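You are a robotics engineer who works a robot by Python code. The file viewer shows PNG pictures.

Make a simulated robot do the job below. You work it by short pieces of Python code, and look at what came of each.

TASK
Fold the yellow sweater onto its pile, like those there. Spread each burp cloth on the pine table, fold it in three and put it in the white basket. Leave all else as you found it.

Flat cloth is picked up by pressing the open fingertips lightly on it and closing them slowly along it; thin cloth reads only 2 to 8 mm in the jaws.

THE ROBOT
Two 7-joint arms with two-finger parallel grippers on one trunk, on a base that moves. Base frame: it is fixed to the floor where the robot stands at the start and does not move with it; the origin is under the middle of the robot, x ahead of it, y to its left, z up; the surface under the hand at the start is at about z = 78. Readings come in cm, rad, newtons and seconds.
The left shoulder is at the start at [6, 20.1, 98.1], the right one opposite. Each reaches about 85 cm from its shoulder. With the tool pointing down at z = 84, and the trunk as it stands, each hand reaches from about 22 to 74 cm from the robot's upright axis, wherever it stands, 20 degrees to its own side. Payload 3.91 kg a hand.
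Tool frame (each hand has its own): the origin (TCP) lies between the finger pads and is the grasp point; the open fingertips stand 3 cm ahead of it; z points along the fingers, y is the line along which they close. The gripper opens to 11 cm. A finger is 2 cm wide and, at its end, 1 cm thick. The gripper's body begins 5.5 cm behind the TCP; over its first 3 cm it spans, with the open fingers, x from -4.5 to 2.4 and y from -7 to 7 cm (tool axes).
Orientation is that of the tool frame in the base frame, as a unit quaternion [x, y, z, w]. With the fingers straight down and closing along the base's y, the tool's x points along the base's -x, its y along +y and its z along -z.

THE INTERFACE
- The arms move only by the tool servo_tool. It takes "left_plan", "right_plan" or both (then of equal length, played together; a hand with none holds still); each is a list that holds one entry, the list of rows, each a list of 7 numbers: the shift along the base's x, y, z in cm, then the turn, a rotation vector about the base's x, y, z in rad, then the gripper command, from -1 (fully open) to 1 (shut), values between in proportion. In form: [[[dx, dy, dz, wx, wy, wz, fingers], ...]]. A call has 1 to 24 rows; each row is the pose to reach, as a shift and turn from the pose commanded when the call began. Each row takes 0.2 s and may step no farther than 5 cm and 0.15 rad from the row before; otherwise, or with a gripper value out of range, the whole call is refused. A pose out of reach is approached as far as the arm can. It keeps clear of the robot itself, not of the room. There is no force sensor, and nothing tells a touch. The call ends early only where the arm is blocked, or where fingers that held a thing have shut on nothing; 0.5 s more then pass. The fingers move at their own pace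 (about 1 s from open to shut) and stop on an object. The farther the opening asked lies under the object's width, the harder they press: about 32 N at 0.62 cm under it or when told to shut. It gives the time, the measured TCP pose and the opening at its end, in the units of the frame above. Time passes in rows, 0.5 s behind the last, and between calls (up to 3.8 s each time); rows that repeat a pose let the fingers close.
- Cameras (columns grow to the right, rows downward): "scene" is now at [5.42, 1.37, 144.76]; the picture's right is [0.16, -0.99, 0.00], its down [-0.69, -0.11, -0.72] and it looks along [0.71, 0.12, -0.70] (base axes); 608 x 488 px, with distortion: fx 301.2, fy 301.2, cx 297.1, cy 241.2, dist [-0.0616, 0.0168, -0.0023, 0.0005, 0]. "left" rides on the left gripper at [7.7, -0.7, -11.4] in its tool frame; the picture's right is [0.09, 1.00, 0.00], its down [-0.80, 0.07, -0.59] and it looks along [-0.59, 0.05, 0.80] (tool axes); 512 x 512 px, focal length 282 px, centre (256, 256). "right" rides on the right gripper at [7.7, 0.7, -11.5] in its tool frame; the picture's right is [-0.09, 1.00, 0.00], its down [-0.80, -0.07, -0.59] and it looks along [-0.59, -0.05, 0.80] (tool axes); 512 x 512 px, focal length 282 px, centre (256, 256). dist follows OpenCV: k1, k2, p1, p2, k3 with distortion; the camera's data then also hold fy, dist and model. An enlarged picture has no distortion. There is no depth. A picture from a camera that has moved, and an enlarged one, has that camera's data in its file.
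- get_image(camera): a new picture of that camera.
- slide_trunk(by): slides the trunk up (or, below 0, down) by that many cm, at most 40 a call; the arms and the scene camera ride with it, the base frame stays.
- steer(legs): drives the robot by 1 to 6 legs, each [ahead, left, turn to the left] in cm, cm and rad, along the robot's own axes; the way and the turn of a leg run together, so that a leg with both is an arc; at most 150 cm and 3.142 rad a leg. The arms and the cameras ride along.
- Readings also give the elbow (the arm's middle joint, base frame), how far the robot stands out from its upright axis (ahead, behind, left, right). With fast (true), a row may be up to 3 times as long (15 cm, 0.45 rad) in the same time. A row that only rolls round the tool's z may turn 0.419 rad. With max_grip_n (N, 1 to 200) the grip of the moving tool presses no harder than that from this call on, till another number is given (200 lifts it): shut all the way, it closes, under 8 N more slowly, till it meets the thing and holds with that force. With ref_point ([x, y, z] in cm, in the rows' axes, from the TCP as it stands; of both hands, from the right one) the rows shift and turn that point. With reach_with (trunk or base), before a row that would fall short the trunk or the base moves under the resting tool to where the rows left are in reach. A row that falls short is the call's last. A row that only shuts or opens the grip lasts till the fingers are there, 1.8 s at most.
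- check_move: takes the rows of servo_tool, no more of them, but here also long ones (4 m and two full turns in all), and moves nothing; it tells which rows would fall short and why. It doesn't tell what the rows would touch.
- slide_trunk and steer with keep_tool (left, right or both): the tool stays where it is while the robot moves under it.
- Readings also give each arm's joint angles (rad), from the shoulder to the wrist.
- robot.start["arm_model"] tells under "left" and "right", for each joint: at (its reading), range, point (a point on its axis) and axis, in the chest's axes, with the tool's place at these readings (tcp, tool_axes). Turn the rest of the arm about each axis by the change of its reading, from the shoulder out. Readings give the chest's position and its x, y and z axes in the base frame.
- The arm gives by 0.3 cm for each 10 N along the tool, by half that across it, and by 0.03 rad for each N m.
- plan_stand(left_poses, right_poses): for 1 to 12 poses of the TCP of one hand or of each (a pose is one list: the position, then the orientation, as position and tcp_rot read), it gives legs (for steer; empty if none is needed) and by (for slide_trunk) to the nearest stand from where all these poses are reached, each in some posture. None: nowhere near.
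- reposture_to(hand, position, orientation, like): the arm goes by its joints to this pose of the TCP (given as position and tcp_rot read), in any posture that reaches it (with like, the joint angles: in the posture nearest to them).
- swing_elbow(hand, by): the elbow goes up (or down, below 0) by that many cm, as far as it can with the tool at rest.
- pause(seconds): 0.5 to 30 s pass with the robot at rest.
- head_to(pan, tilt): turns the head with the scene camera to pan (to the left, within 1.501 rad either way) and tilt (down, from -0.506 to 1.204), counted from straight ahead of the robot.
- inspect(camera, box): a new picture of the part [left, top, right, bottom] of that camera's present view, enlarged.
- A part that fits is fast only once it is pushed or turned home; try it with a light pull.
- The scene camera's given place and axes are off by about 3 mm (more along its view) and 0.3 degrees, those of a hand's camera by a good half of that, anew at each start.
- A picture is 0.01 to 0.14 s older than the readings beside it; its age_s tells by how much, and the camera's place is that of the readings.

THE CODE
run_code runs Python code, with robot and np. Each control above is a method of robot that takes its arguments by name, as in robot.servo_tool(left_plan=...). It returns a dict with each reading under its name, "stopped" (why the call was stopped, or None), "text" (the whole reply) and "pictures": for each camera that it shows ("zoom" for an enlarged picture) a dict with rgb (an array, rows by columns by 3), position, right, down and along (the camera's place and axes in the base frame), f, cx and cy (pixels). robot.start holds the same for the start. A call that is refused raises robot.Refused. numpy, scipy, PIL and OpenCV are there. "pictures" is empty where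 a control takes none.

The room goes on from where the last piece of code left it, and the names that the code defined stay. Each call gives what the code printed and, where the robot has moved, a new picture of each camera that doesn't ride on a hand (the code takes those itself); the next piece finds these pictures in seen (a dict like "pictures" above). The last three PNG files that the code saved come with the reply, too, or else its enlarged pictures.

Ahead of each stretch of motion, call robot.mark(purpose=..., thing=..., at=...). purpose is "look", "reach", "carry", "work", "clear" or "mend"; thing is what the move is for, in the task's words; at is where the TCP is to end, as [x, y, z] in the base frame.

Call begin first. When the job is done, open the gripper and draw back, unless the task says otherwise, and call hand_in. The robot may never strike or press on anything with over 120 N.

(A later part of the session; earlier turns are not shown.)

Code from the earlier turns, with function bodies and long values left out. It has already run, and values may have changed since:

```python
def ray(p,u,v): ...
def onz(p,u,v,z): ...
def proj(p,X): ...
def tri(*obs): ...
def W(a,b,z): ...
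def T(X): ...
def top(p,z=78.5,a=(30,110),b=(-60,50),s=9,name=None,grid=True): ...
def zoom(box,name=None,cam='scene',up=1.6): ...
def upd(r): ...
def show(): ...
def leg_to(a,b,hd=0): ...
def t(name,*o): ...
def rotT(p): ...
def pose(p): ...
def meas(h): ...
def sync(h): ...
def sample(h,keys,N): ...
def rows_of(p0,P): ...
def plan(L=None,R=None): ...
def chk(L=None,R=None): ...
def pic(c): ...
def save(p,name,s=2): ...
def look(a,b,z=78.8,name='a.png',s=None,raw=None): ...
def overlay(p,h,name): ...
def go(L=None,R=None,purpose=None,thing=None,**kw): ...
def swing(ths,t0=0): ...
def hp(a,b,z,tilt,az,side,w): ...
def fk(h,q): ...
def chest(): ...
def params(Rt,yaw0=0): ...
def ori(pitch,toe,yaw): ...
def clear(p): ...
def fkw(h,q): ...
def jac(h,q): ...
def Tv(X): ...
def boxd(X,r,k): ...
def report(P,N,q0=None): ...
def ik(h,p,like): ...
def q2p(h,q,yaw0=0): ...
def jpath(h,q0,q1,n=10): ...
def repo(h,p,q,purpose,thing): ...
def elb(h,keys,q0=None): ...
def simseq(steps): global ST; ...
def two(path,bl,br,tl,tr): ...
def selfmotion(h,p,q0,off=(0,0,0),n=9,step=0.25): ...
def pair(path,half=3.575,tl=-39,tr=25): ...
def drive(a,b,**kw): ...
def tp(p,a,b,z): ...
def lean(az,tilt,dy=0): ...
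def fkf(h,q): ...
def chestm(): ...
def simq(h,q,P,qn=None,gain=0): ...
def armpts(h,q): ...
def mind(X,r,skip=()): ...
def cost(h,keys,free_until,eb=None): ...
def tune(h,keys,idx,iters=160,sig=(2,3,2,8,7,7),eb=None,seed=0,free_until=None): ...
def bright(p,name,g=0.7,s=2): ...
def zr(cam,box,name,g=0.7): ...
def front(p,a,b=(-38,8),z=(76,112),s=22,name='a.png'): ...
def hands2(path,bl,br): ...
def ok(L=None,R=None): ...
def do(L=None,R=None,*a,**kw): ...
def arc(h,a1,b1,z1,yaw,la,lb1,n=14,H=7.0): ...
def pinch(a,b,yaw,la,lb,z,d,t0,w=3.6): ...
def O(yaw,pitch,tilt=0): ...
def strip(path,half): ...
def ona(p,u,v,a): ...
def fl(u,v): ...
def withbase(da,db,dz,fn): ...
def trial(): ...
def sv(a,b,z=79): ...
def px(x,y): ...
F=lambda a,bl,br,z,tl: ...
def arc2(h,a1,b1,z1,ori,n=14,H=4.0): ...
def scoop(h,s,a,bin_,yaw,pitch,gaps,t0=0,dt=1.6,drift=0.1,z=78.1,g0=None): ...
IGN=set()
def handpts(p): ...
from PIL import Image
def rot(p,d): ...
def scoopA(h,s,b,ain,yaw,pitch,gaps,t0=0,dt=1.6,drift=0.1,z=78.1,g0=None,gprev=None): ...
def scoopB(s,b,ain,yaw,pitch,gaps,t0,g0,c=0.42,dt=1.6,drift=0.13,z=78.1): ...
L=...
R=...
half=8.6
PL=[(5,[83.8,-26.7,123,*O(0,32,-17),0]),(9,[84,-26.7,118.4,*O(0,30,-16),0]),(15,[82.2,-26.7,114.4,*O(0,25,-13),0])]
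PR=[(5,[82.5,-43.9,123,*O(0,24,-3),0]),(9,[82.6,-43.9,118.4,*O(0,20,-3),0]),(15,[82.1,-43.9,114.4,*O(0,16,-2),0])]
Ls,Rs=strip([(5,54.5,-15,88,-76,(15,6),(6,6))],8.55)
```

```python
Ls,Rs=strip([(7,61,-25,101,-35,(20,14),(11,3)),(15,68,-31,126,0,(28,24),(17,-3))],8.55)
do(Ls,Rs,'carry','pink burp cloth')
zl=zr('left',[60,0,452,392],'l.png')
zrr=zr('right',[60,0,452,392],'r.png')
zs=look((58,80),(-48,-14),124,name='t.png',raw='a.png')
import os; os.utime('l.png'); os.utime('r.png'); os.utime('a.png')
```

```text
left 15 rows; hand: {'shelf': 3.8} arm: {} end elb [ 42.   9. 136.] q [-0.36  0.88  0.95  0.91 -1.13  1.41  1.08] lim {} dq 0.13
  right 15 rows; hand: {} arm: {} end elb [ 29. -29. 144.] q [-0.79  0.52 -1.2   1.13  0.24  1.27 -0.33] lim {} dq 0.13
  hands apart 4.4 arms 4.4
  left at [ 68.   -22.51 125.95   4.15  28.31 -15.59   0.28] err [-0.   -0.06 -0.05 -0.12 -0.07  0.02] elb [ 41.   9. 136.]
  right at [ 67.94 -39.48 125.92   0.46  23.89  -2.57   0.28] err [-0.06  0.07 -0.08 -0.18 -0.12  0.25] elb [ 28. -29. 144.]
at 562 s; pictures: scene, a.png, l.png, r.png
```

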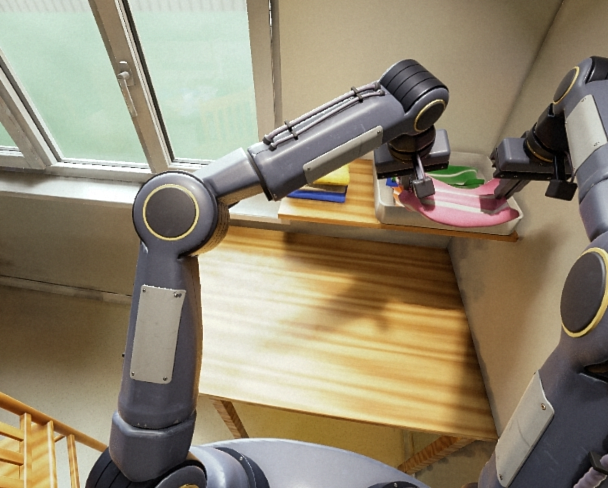

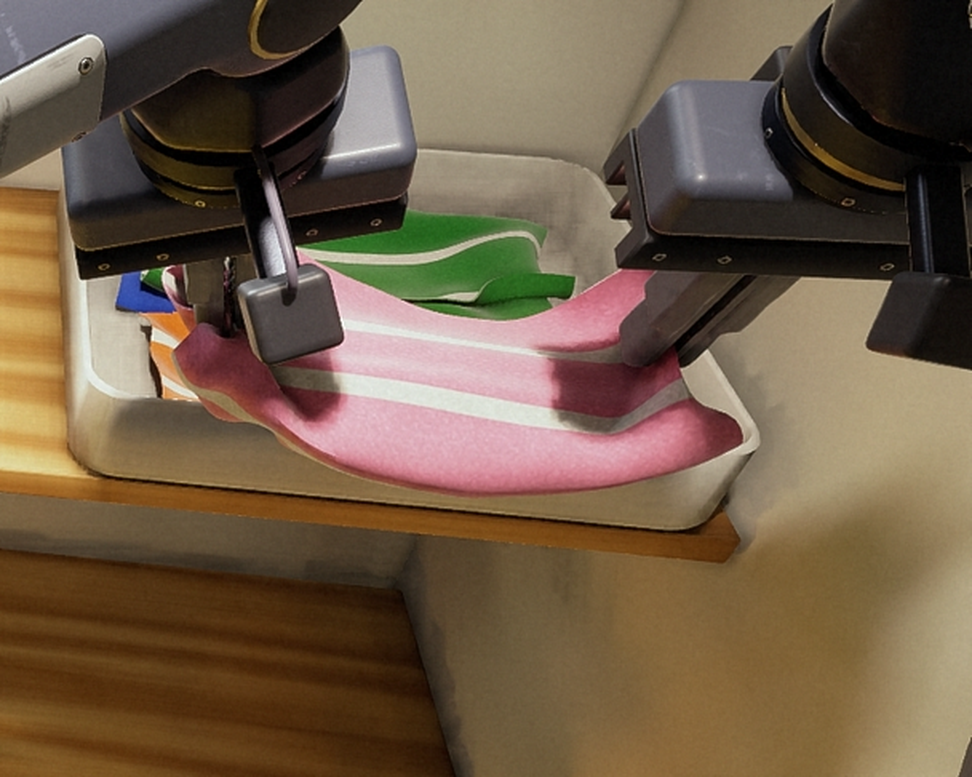

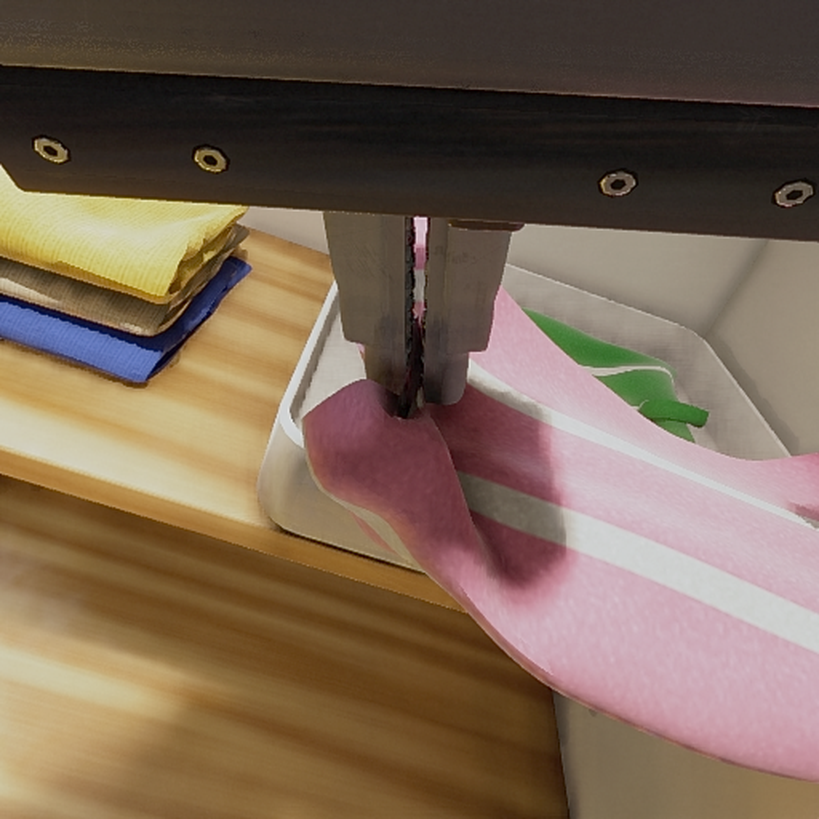

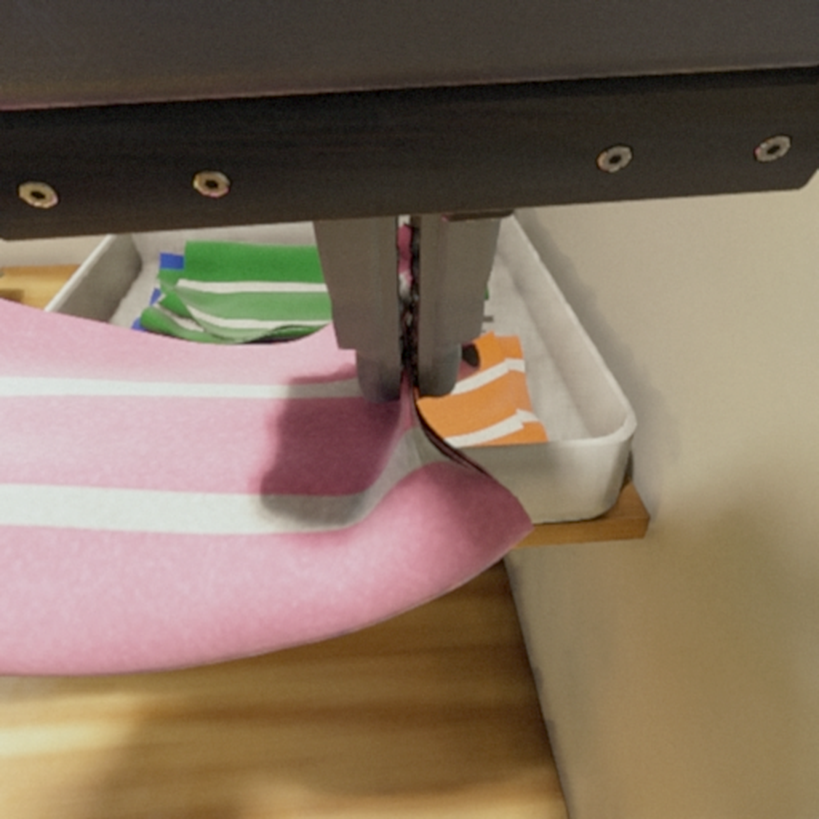

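```python
robot.mark(purpose='carry',thing='pink burp cloth',at=[float(x) for x in W(74.7,-25.3,128).round(1)])
drive(17.9,-12.4)
IGN.add('shelf')
PL=[(5,[83.8,-26.7,123,*O(0,32,-17),0]),(9,[84,-26.7,118.6,*O(0,30,-16),0])]
PR=[(5,[82.5,-43.8,123,*O(0,24,-3),0]),(9,[82.6,-43.8,118.6,*O(0,20,-3),0])]
do(PL,PR,'carry','pink burp cloth')
zl=zr('left',[60,0,452,392],'l.png')
zrr=zr('right',[60,0,452,392],'r.png')
zs=look((70,100),(-55,-15),116,name='t.png',raw='a.png')
os.utime('l.png'); os.utime('r.png'); os.utime('a.png')
```

```text
left T [ 73.15 -24.14 128.52] w 0.28 elbow [ 47.73   6.43 136.1 ] q [-0.365, 0.864, 0.916, 0.929, -1.108, 1.395, 1.08]
right T [ 73.44 -41.74 128.73] w 0.28 elbow [ 35.04 -31.94 144.2 ] q [-0.805, 0.504, -1.19, 1.147, 0.209, 1.258, -0.312]
robot [ 17.67 -12.02] -0.004 out [58.0, 29.0, 29.0, 34.0] trunk [-56.8, 2.2] stopped None t 563.7
  left 9 rows; hand: {} arm: {} end elb [ 52.   1. 130.] q [-0.4   1.13  0.85  0.62 -1.19  1.29  0.9 ] lim {} dq 0.12
  right 9 rows; hand: {'wallR': 2.4} arm: {} end elb [ 45. -32. 138.] q [-0.42  0.78 -1.03  0.87  0.39  1.3  -0.36] lim {} dq 0.09
  hands apart 4.8 arms 4.8
  left at [ 84.03 -26.74 118.58   4.21  30.08 -14.72   0.28] err [ 0.03 -0.04 -0.02 -0.1  -0.28 -0.23] elb [ 52.   1. 130.]
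  right at [ 82.58 -43.77 118.57   0.47  20.08  -2.85   0.28] err [-0.02  0.03 -0.03 -0.06  0.07  0.03] elb [ 45. -32. 139.]
at 566 s; pictures: scene, l.png, r.png, t.png
```

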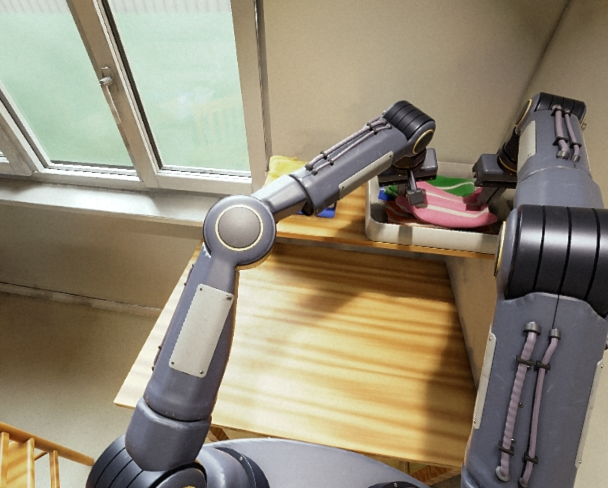

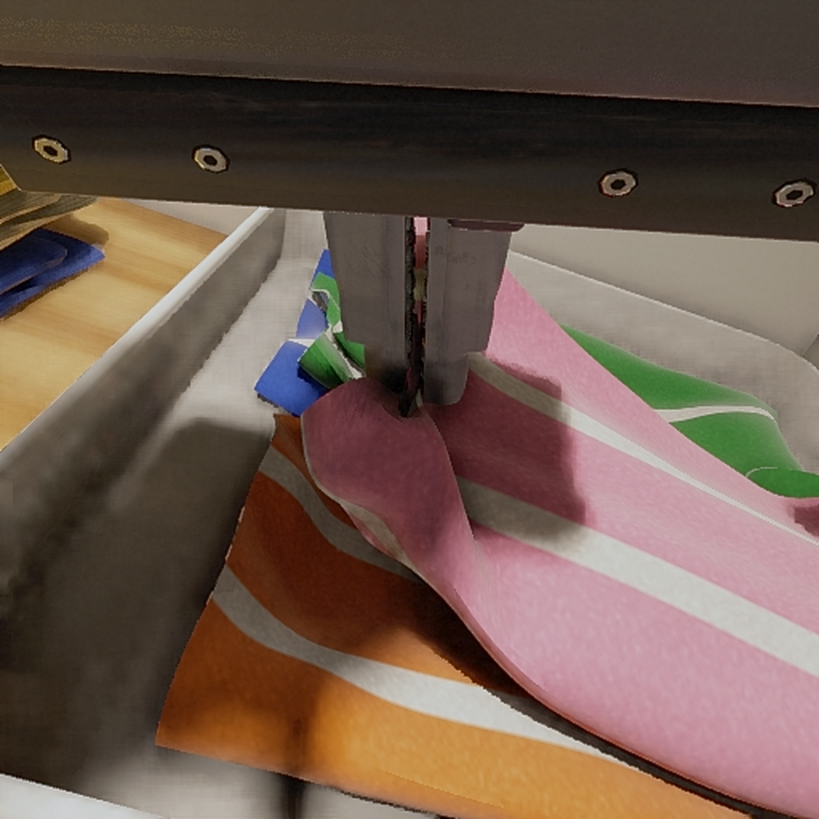

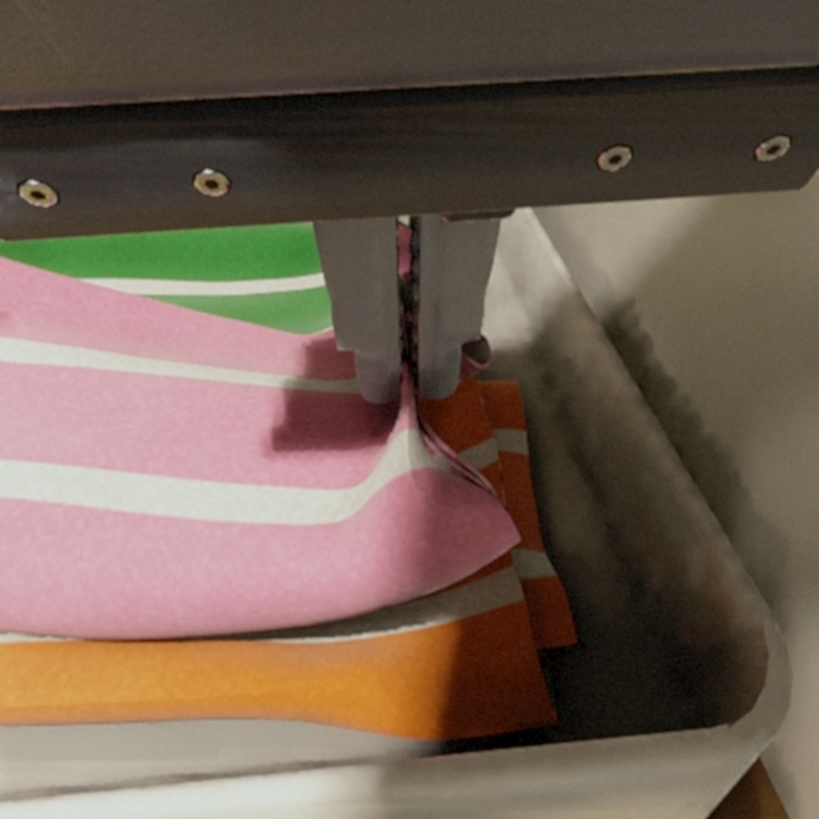

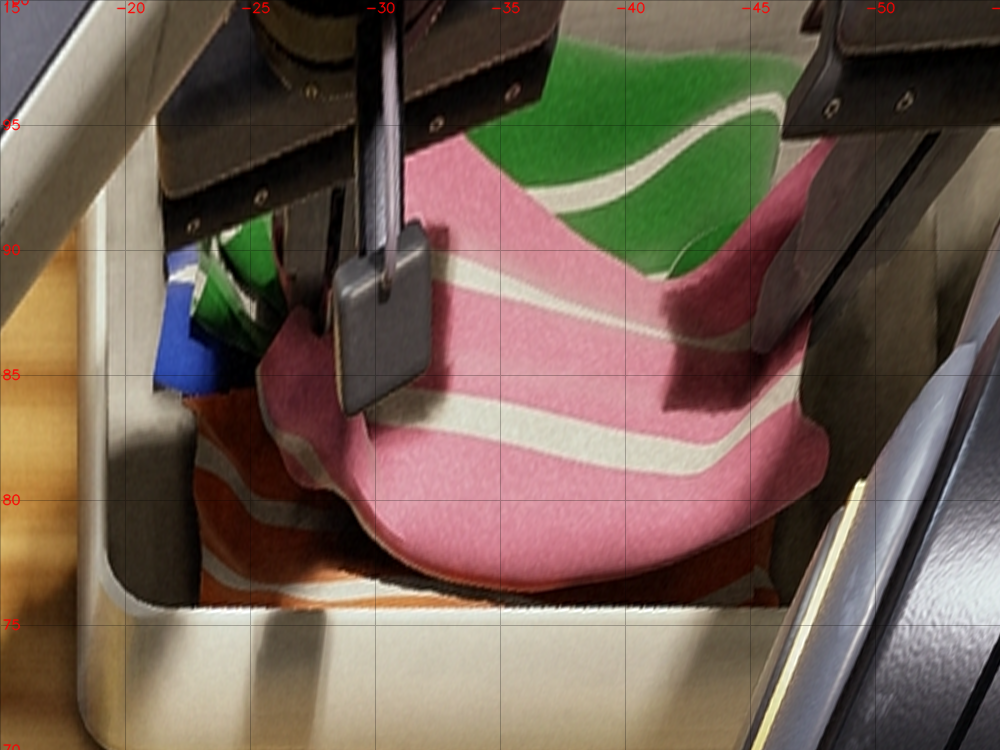

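```python
PL=[(3,[82.7,-26.6,117.6,*O(0,28,-15),0]),(10,[82.3,-26.5,114.4,*O(0,24,-12),0])]
PR=[(3,[82.2,-43.8,117.6,*O(0,19,-3),0]),(10,[82.2,-43.9,114.4,*O(0,15,-3),0])]
do(PL,PR,'carry','pink burp cloth')
zl=zr('left',[60,0,452,392],'l.png')
zrr=zr('right',[60,0,452,392],'r.png')
zs=look((70,100),(-55,-15),114,name='t.png',raw='a.png')
os.utime('l.png'); os.utime('r.png'); os.utime('a.png')
```

```text
left 10 rows; hand: {'shelf': 2.3, 'bskF': 2.8, 'bskL': 2.2} arm: {} end elb [ 53.   1. 129.] q [-0.39  1.16  0.85  0.65 -1.17  1.35  0.89] lim {} dq 0.03
  right 10 rows; hand: {'shelf': 2.6, 'wallR': 2.3} arm: {} end elb [ 47. -32. 137.] q [-0.38  0.82 -0.99  0.89  0.37  1.3  -0.36] lim {} dq 0.01
  hands apart 4.8 arms 4.8
  left at [ 82.38 -26.62 114.43   2.69  24.11 -11.56   0.28] err [ 0.08 -0.12  0.03  0.13 -0.06 -0.28] elb [ 52.   1. 129.]
  right at [ 82.23 -43.84 114.34   0.1   15.04  -2.76   0.32] err [ 0.03  0.06 -0.06 -0.29  0.03  0.17] elb [ 47. -32. 137.]
at 569 s; pictures: scene, l.png, r.png, t.png
```

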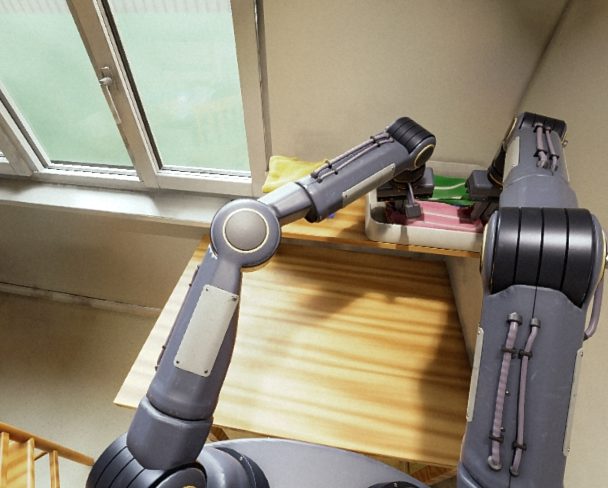

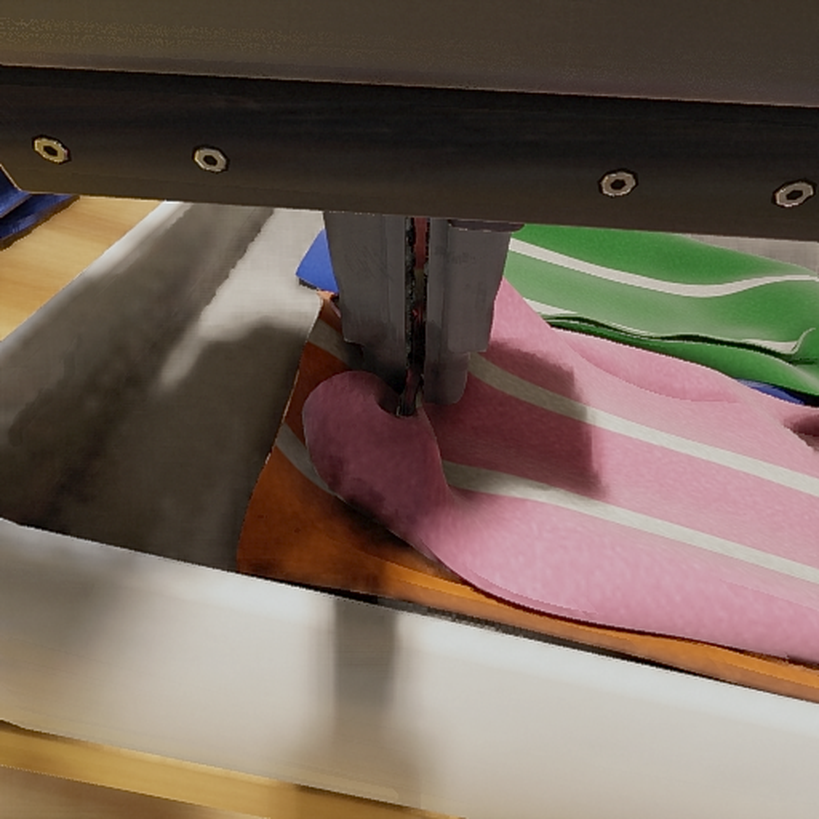

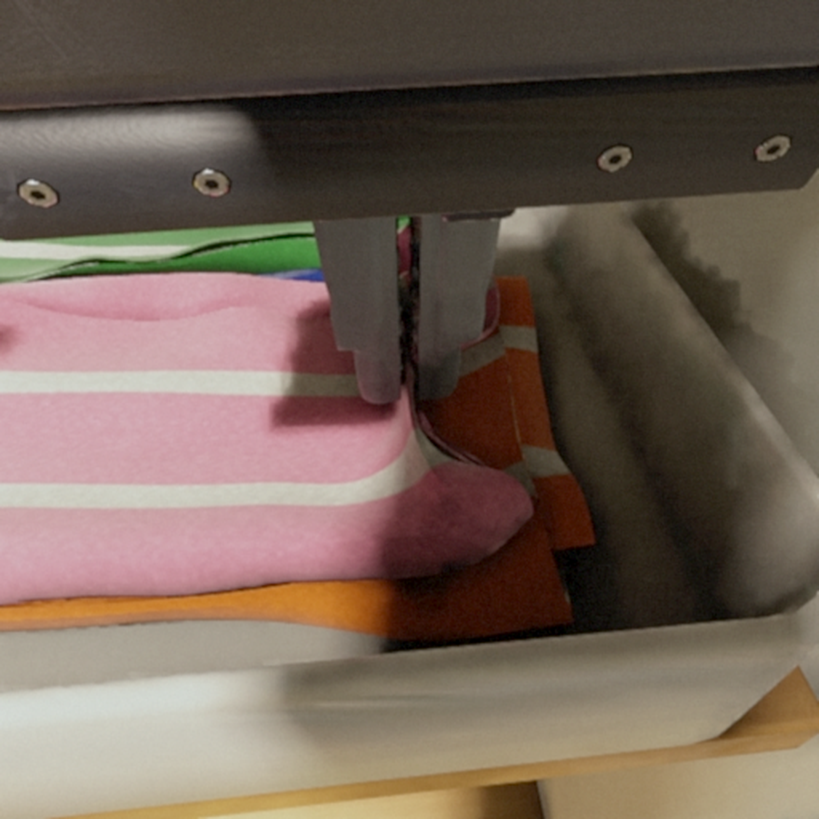

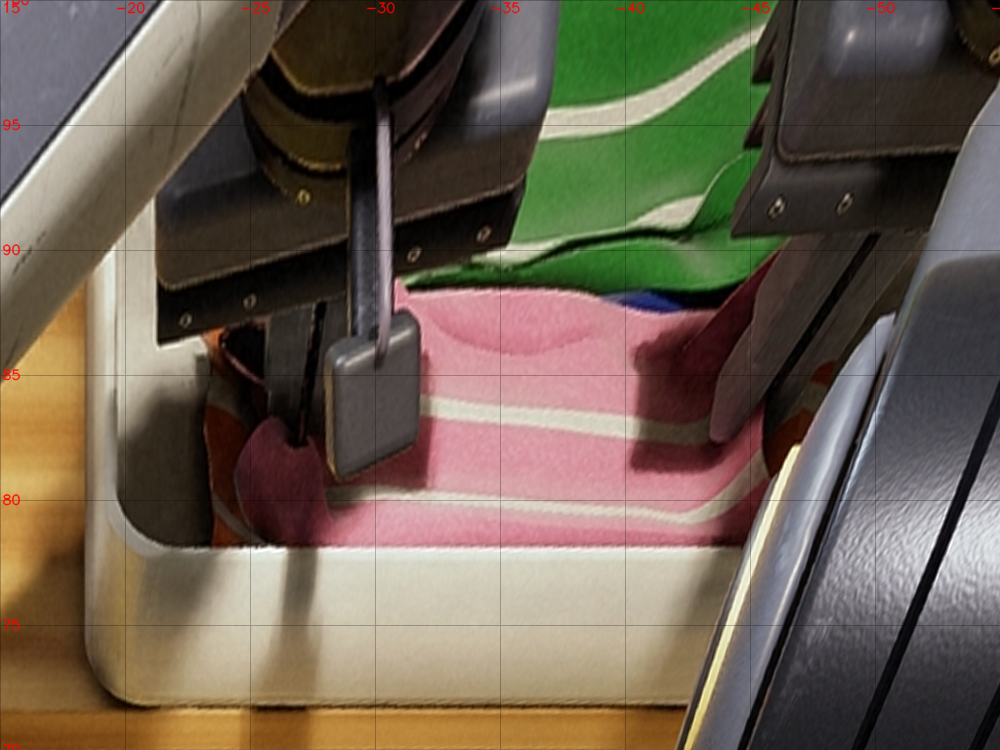

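```python
PL=[(2,[82.2,-26.2,114.1,*O(0,24,-11),1.0]),(6,[82.1,-24.6,114.1,*O(0,24,-9),3.3]),(8,[82.1,-24.6,114.3,*O(0,24,-9),3.3]),(14,[81.8,-25.0,120,*O(0,28,-12),3.3])]
PR=[(2,[82.2,-44.3,114.0,*O(0,15,-4),1.0]),(6,[82.1,-45.5,114.0,*O(0,15,-8),3.6]),(8,[82.1,-45.5,114.2,*O(0,15,-8),3.6]),(14,[81.6,-45.0,120,*O(0,20,-8),3.6])]
do(PL,PR,'clear','pink burp cloth')
zl=zr('left',[60,0,452,392],'l.png')
zrr=zr('right',[60,0,452,392],'r.png')
zs=look((70,100),(-55,-15),114,name='t.png',raw='a.png')
os.utime('l.png'); os.utime('r.png'); os.utime('a.png')
```

```text
left 14 rows; hand: {'shelf': 1.8, 'bskF': 2.6, 'bskL': 2.1} arm: {} end elb [ 51.   2. 132.] q [-0.41  1.07  0.83  0.67 -1.17  1.38  0.89] lim {} dq 0.01
  right 14 rows; hand: {'shelf': 1.9, 'wallR': 1.4, 'bskR': 2.2} arm: {} end elb [ 44. -31. 139.] q [-0.48  0.75 -1.07  0.9   0.32  1.28 -0.37] lim {} dq 0.02
  hands apart 4.9 arms 4.9
  left at [ 81.78 -25.02 120.04   3.32  28.04 -10.85   3.36] err [-0.02 -0.02  0.04  0.32 -0.16  0.17] elb [ 51.   2. 132.]
  right at [ 81.62 -45.02 120.04   1.21  20.12  -7.84   3.53] err [ 0.02 -0.02  0.04 -0.2   0.06 -0.17] elb [ 44. -31. 140.]
at 572 s; pictures: scene, l.png, r.png, t.png
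```

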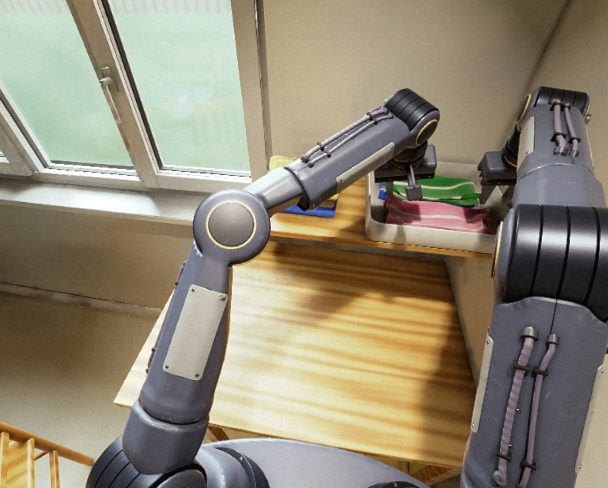

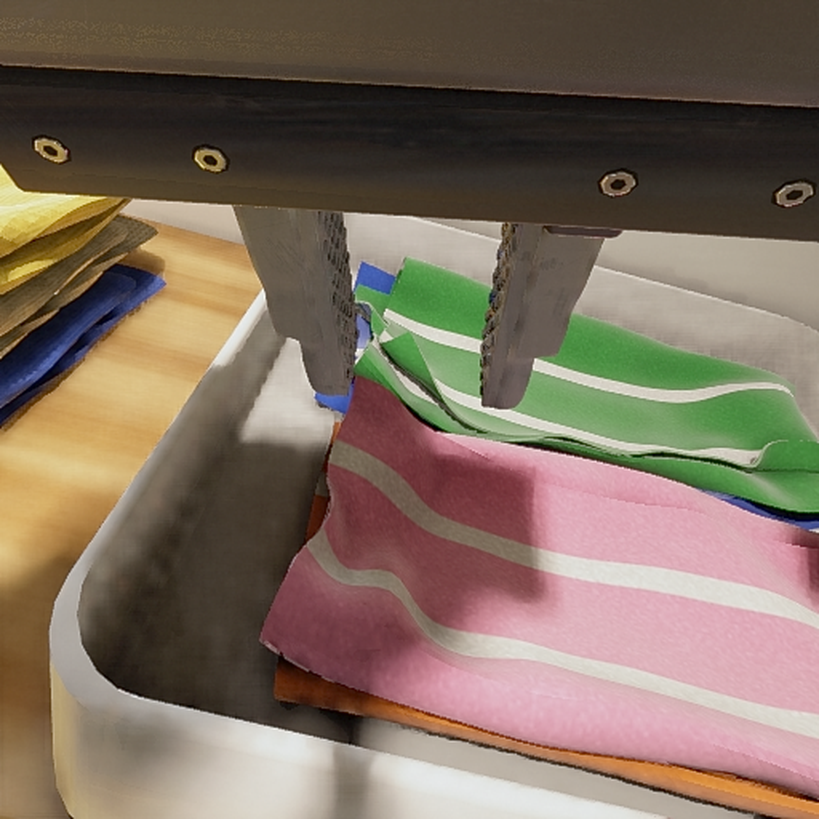

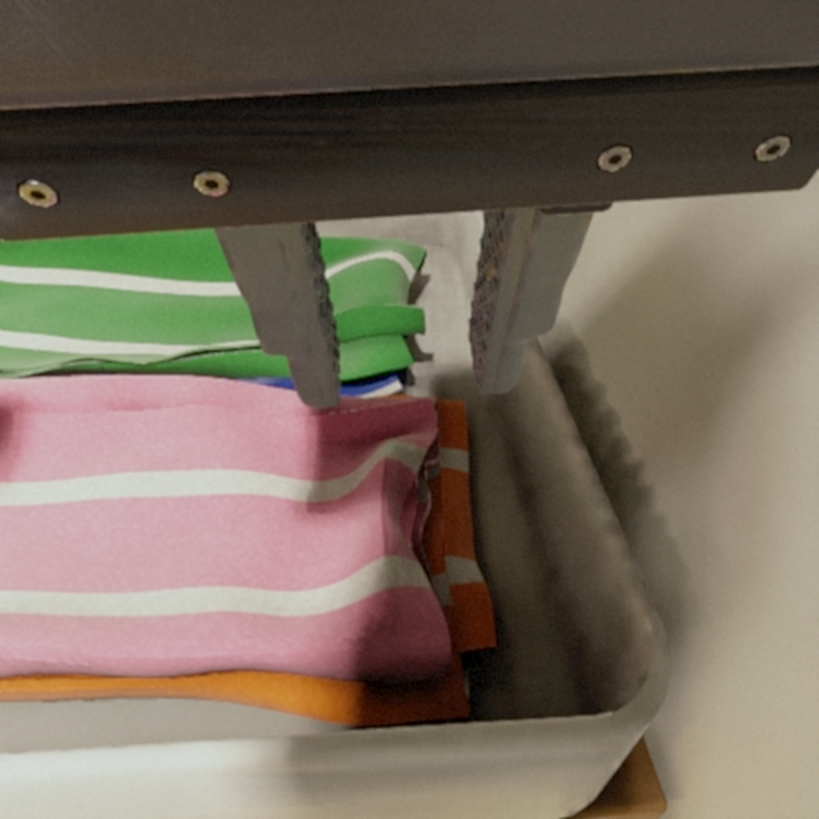

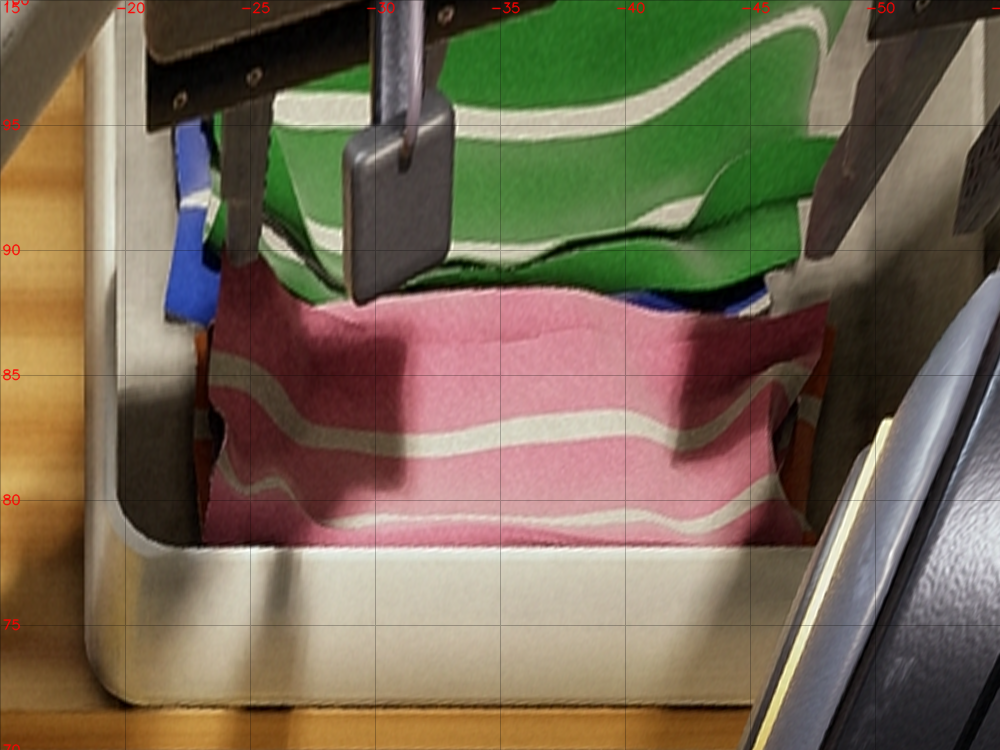

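```python
IGN.clear()
PL=[(4,[76,-22,123,*O(0,26,-12),4.5]),(13,[56,2,116,*O(0,12,-3),11])]
PR=[(4,[75,-41.5,123,*O(0,20,-6),4.5]),(13,[55,-34,112,*O(0,10,0),11])]
chk(PL,PR)
```

```text
left 13 rows; hand: {'bskL': 3.4} arm: {} end elb [ 25.  20. 144.] q [ 0.65  0.06  1.14  1.88 -0.44  1.21  0.6 ] lim {} dq 0.14
  right 13 rows; hand: {'wallR': 2.5} arm: {} end elb [ 22. -35. 146.] q [-1.79  0.28 -1.76  1.99 -0.09  1.04  0.05] lim {} dq 0.13
  hands apart 6.3 arms 6.3
every row is in reach
at 572 s; pictures: scene
```

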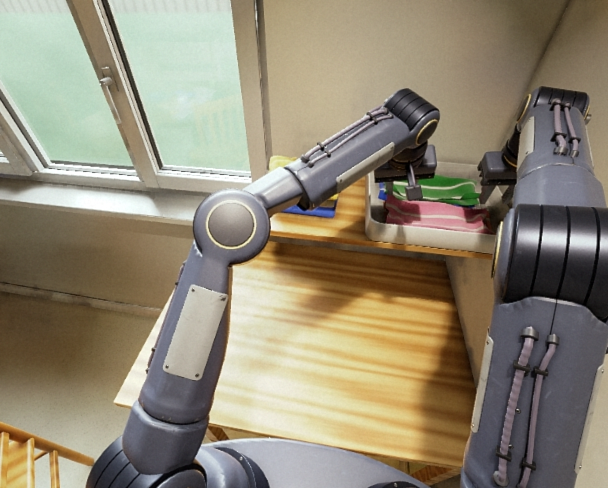

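```python
PL=[(4,[76,-22,123,*O(0,26,-12),4.5]),(10,[62,-8,117,*O(0,16,-6),9]),(16,[56,5,100,*O(0,6,0),11])]
PR=[(4,[75,-41.5,123,*O(0,20,-6),4.5]),(10,[62,-36,116,*O(0,12,-2),9]),(16,[56,-33,99,*O(0,5,0),11])]
do(PL,PR,'clear','pink burp cloth')
zs=look((70,106),(-55,-15),114,name='t.png',raw='a.png')
zs2=look((70,106),(-20,10),115,name='t2.png',raw='b.png')
import time
for f in ['t.png','a.png','b.png']:
    Image.open(f).save(f); time.sleep(0.02)
```

```text
left 16 rows; hand: {'bskL': 3.4} arm: {} end elb [ 35.  25. 139.] q [ 0.57  0.41  0.92  2.12 -0.87  0.98  0.87] lim {} dq 0.14
  right 16 rows; hand: {'wallR': 2.5} arm: {} end elb [ 33. -30. 145.] q [-1.02  0.52 -1.12  2.12  0.18  0.68 -0.17] lim {} dq 0.11
  hands apart 6.4 arms 6.4
  left at [ 56.13   5.03 100.05  -0.02   5.87  -0.28  10.96] err [ 0.13  0.03  0.05 -0.02 -0.13 -0.28] elb [ 35.  26. 138.]
  right at [ 56.12 -33.    99.05  -0.03   4.94  -0.26  10.96] err [ 0.12  0.    0.05 -0.03 -0.06 -0.26] elb [ 32. -29. 145.]
at 576 s; pictures: scene, t.png, a.png, b.png
```

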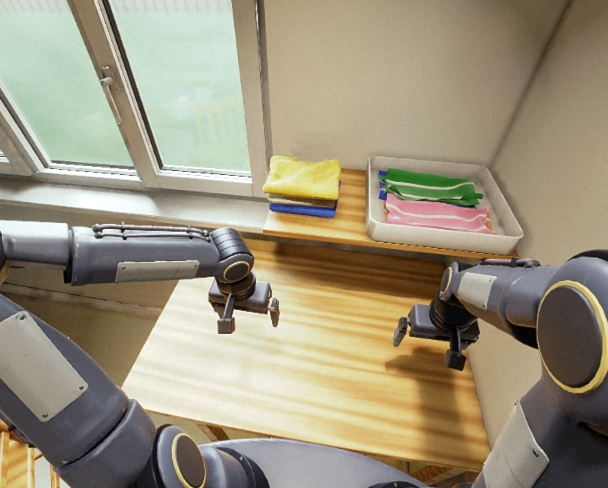

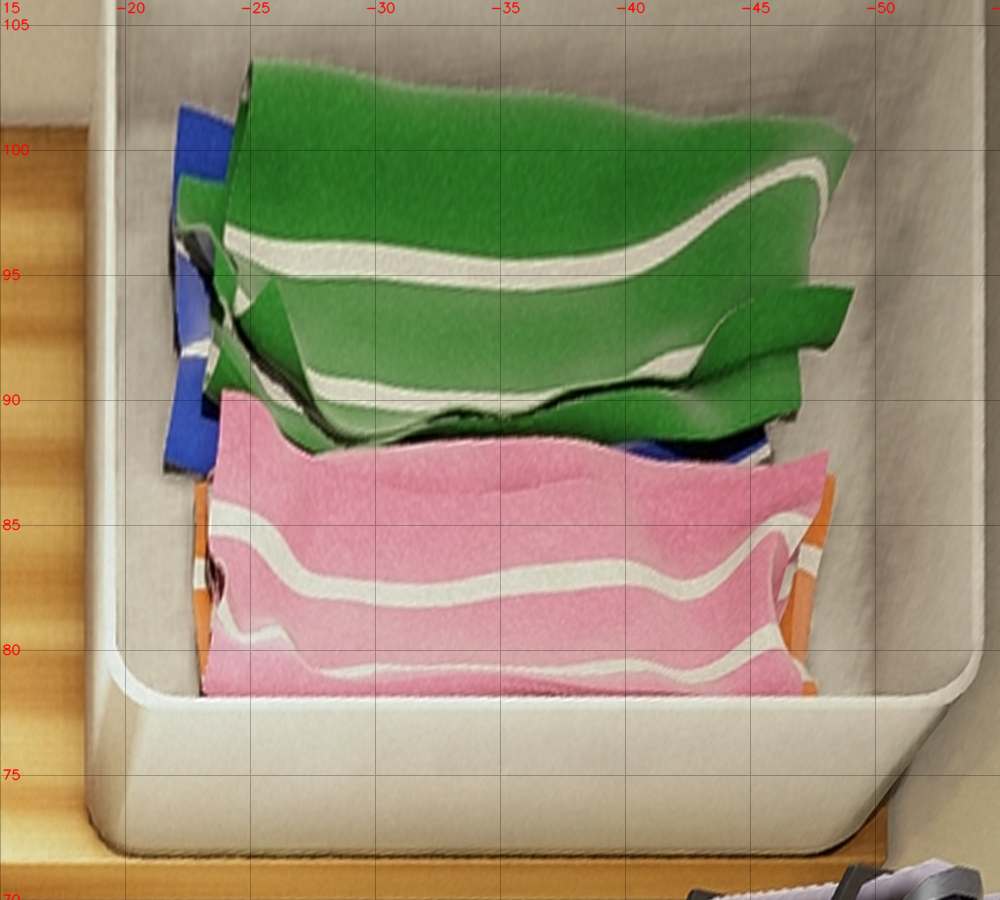

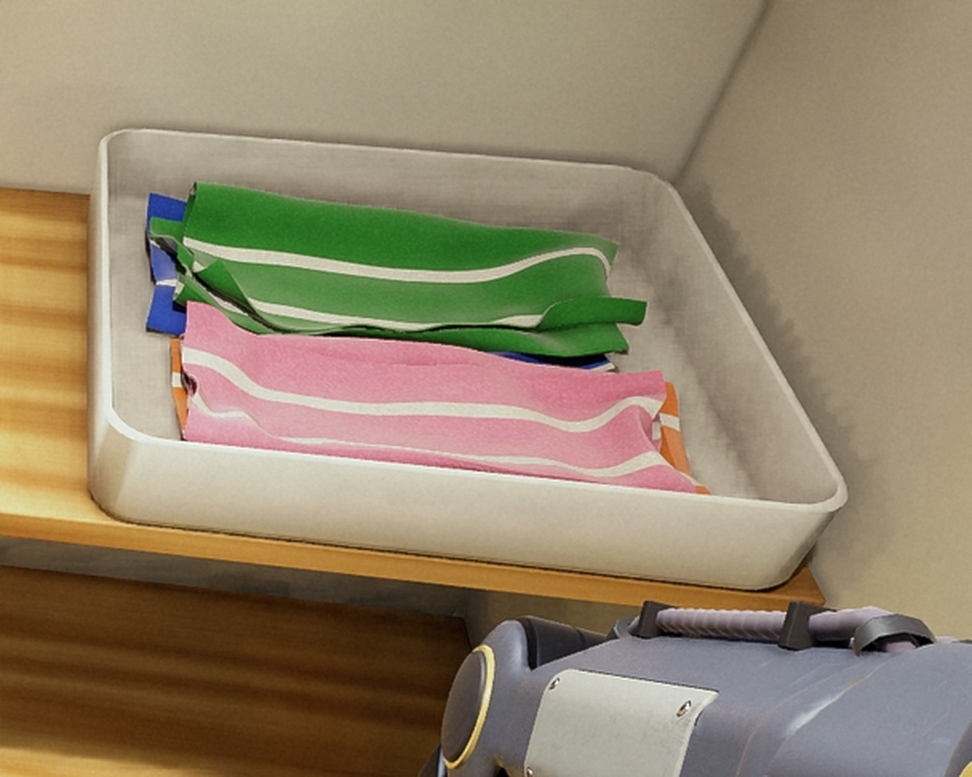

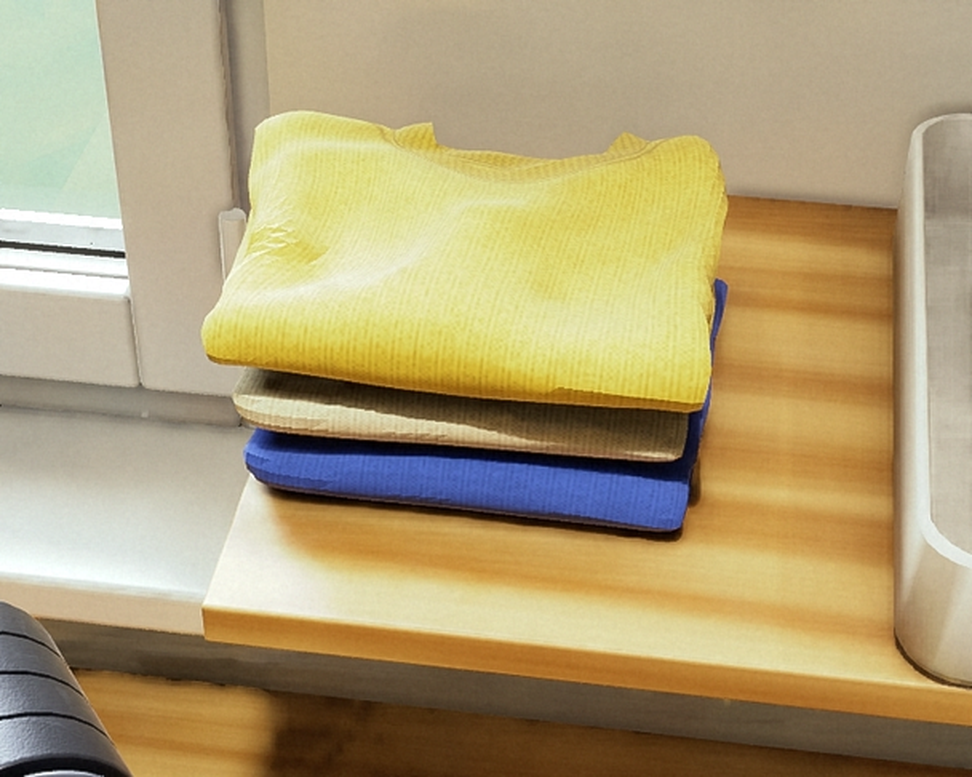

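```python
s0=robot.start['pictures']['scene']
Image.fromarray(s0['rgb']).resize((1216,976),Image.LANCZOS).save('s0.png')
Image.fromarray(pic('scene')['rgb']).resize((1216,976),Image.LANCZOS).save('s1.png')
```

```text
at 576 s; pictures: s0.png, s1.png
```

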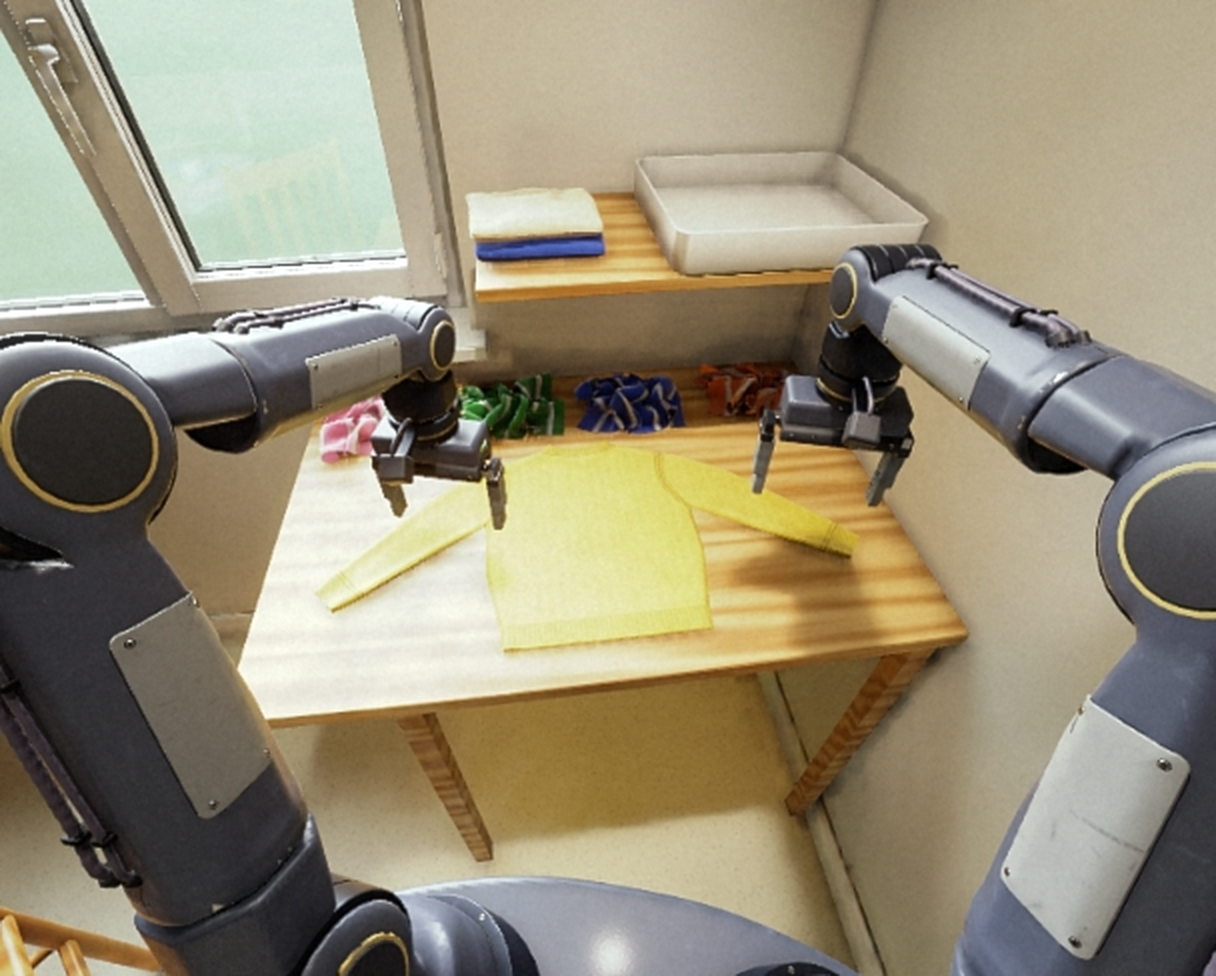

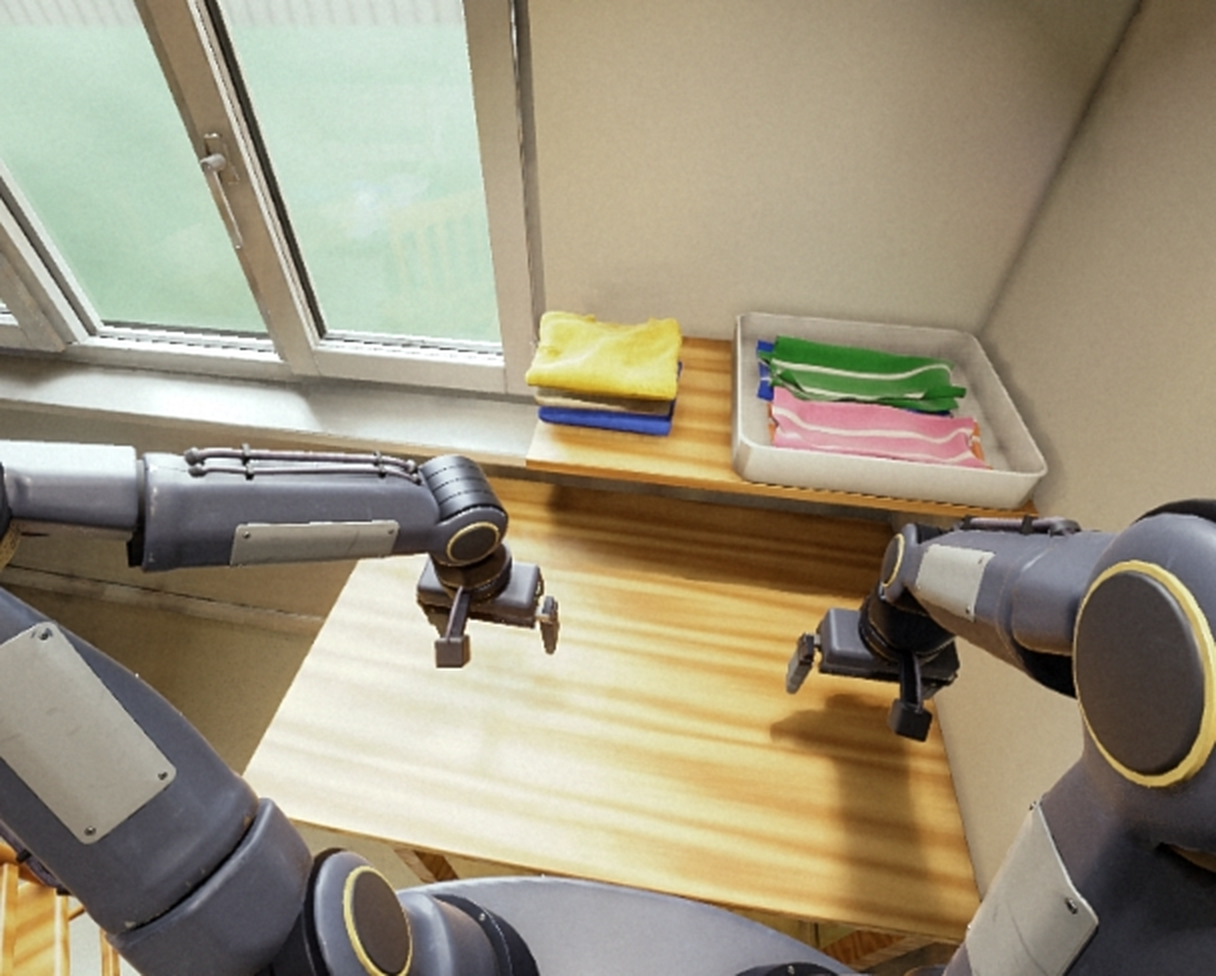

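Request:
hand_in()

```text
Handed in.
```

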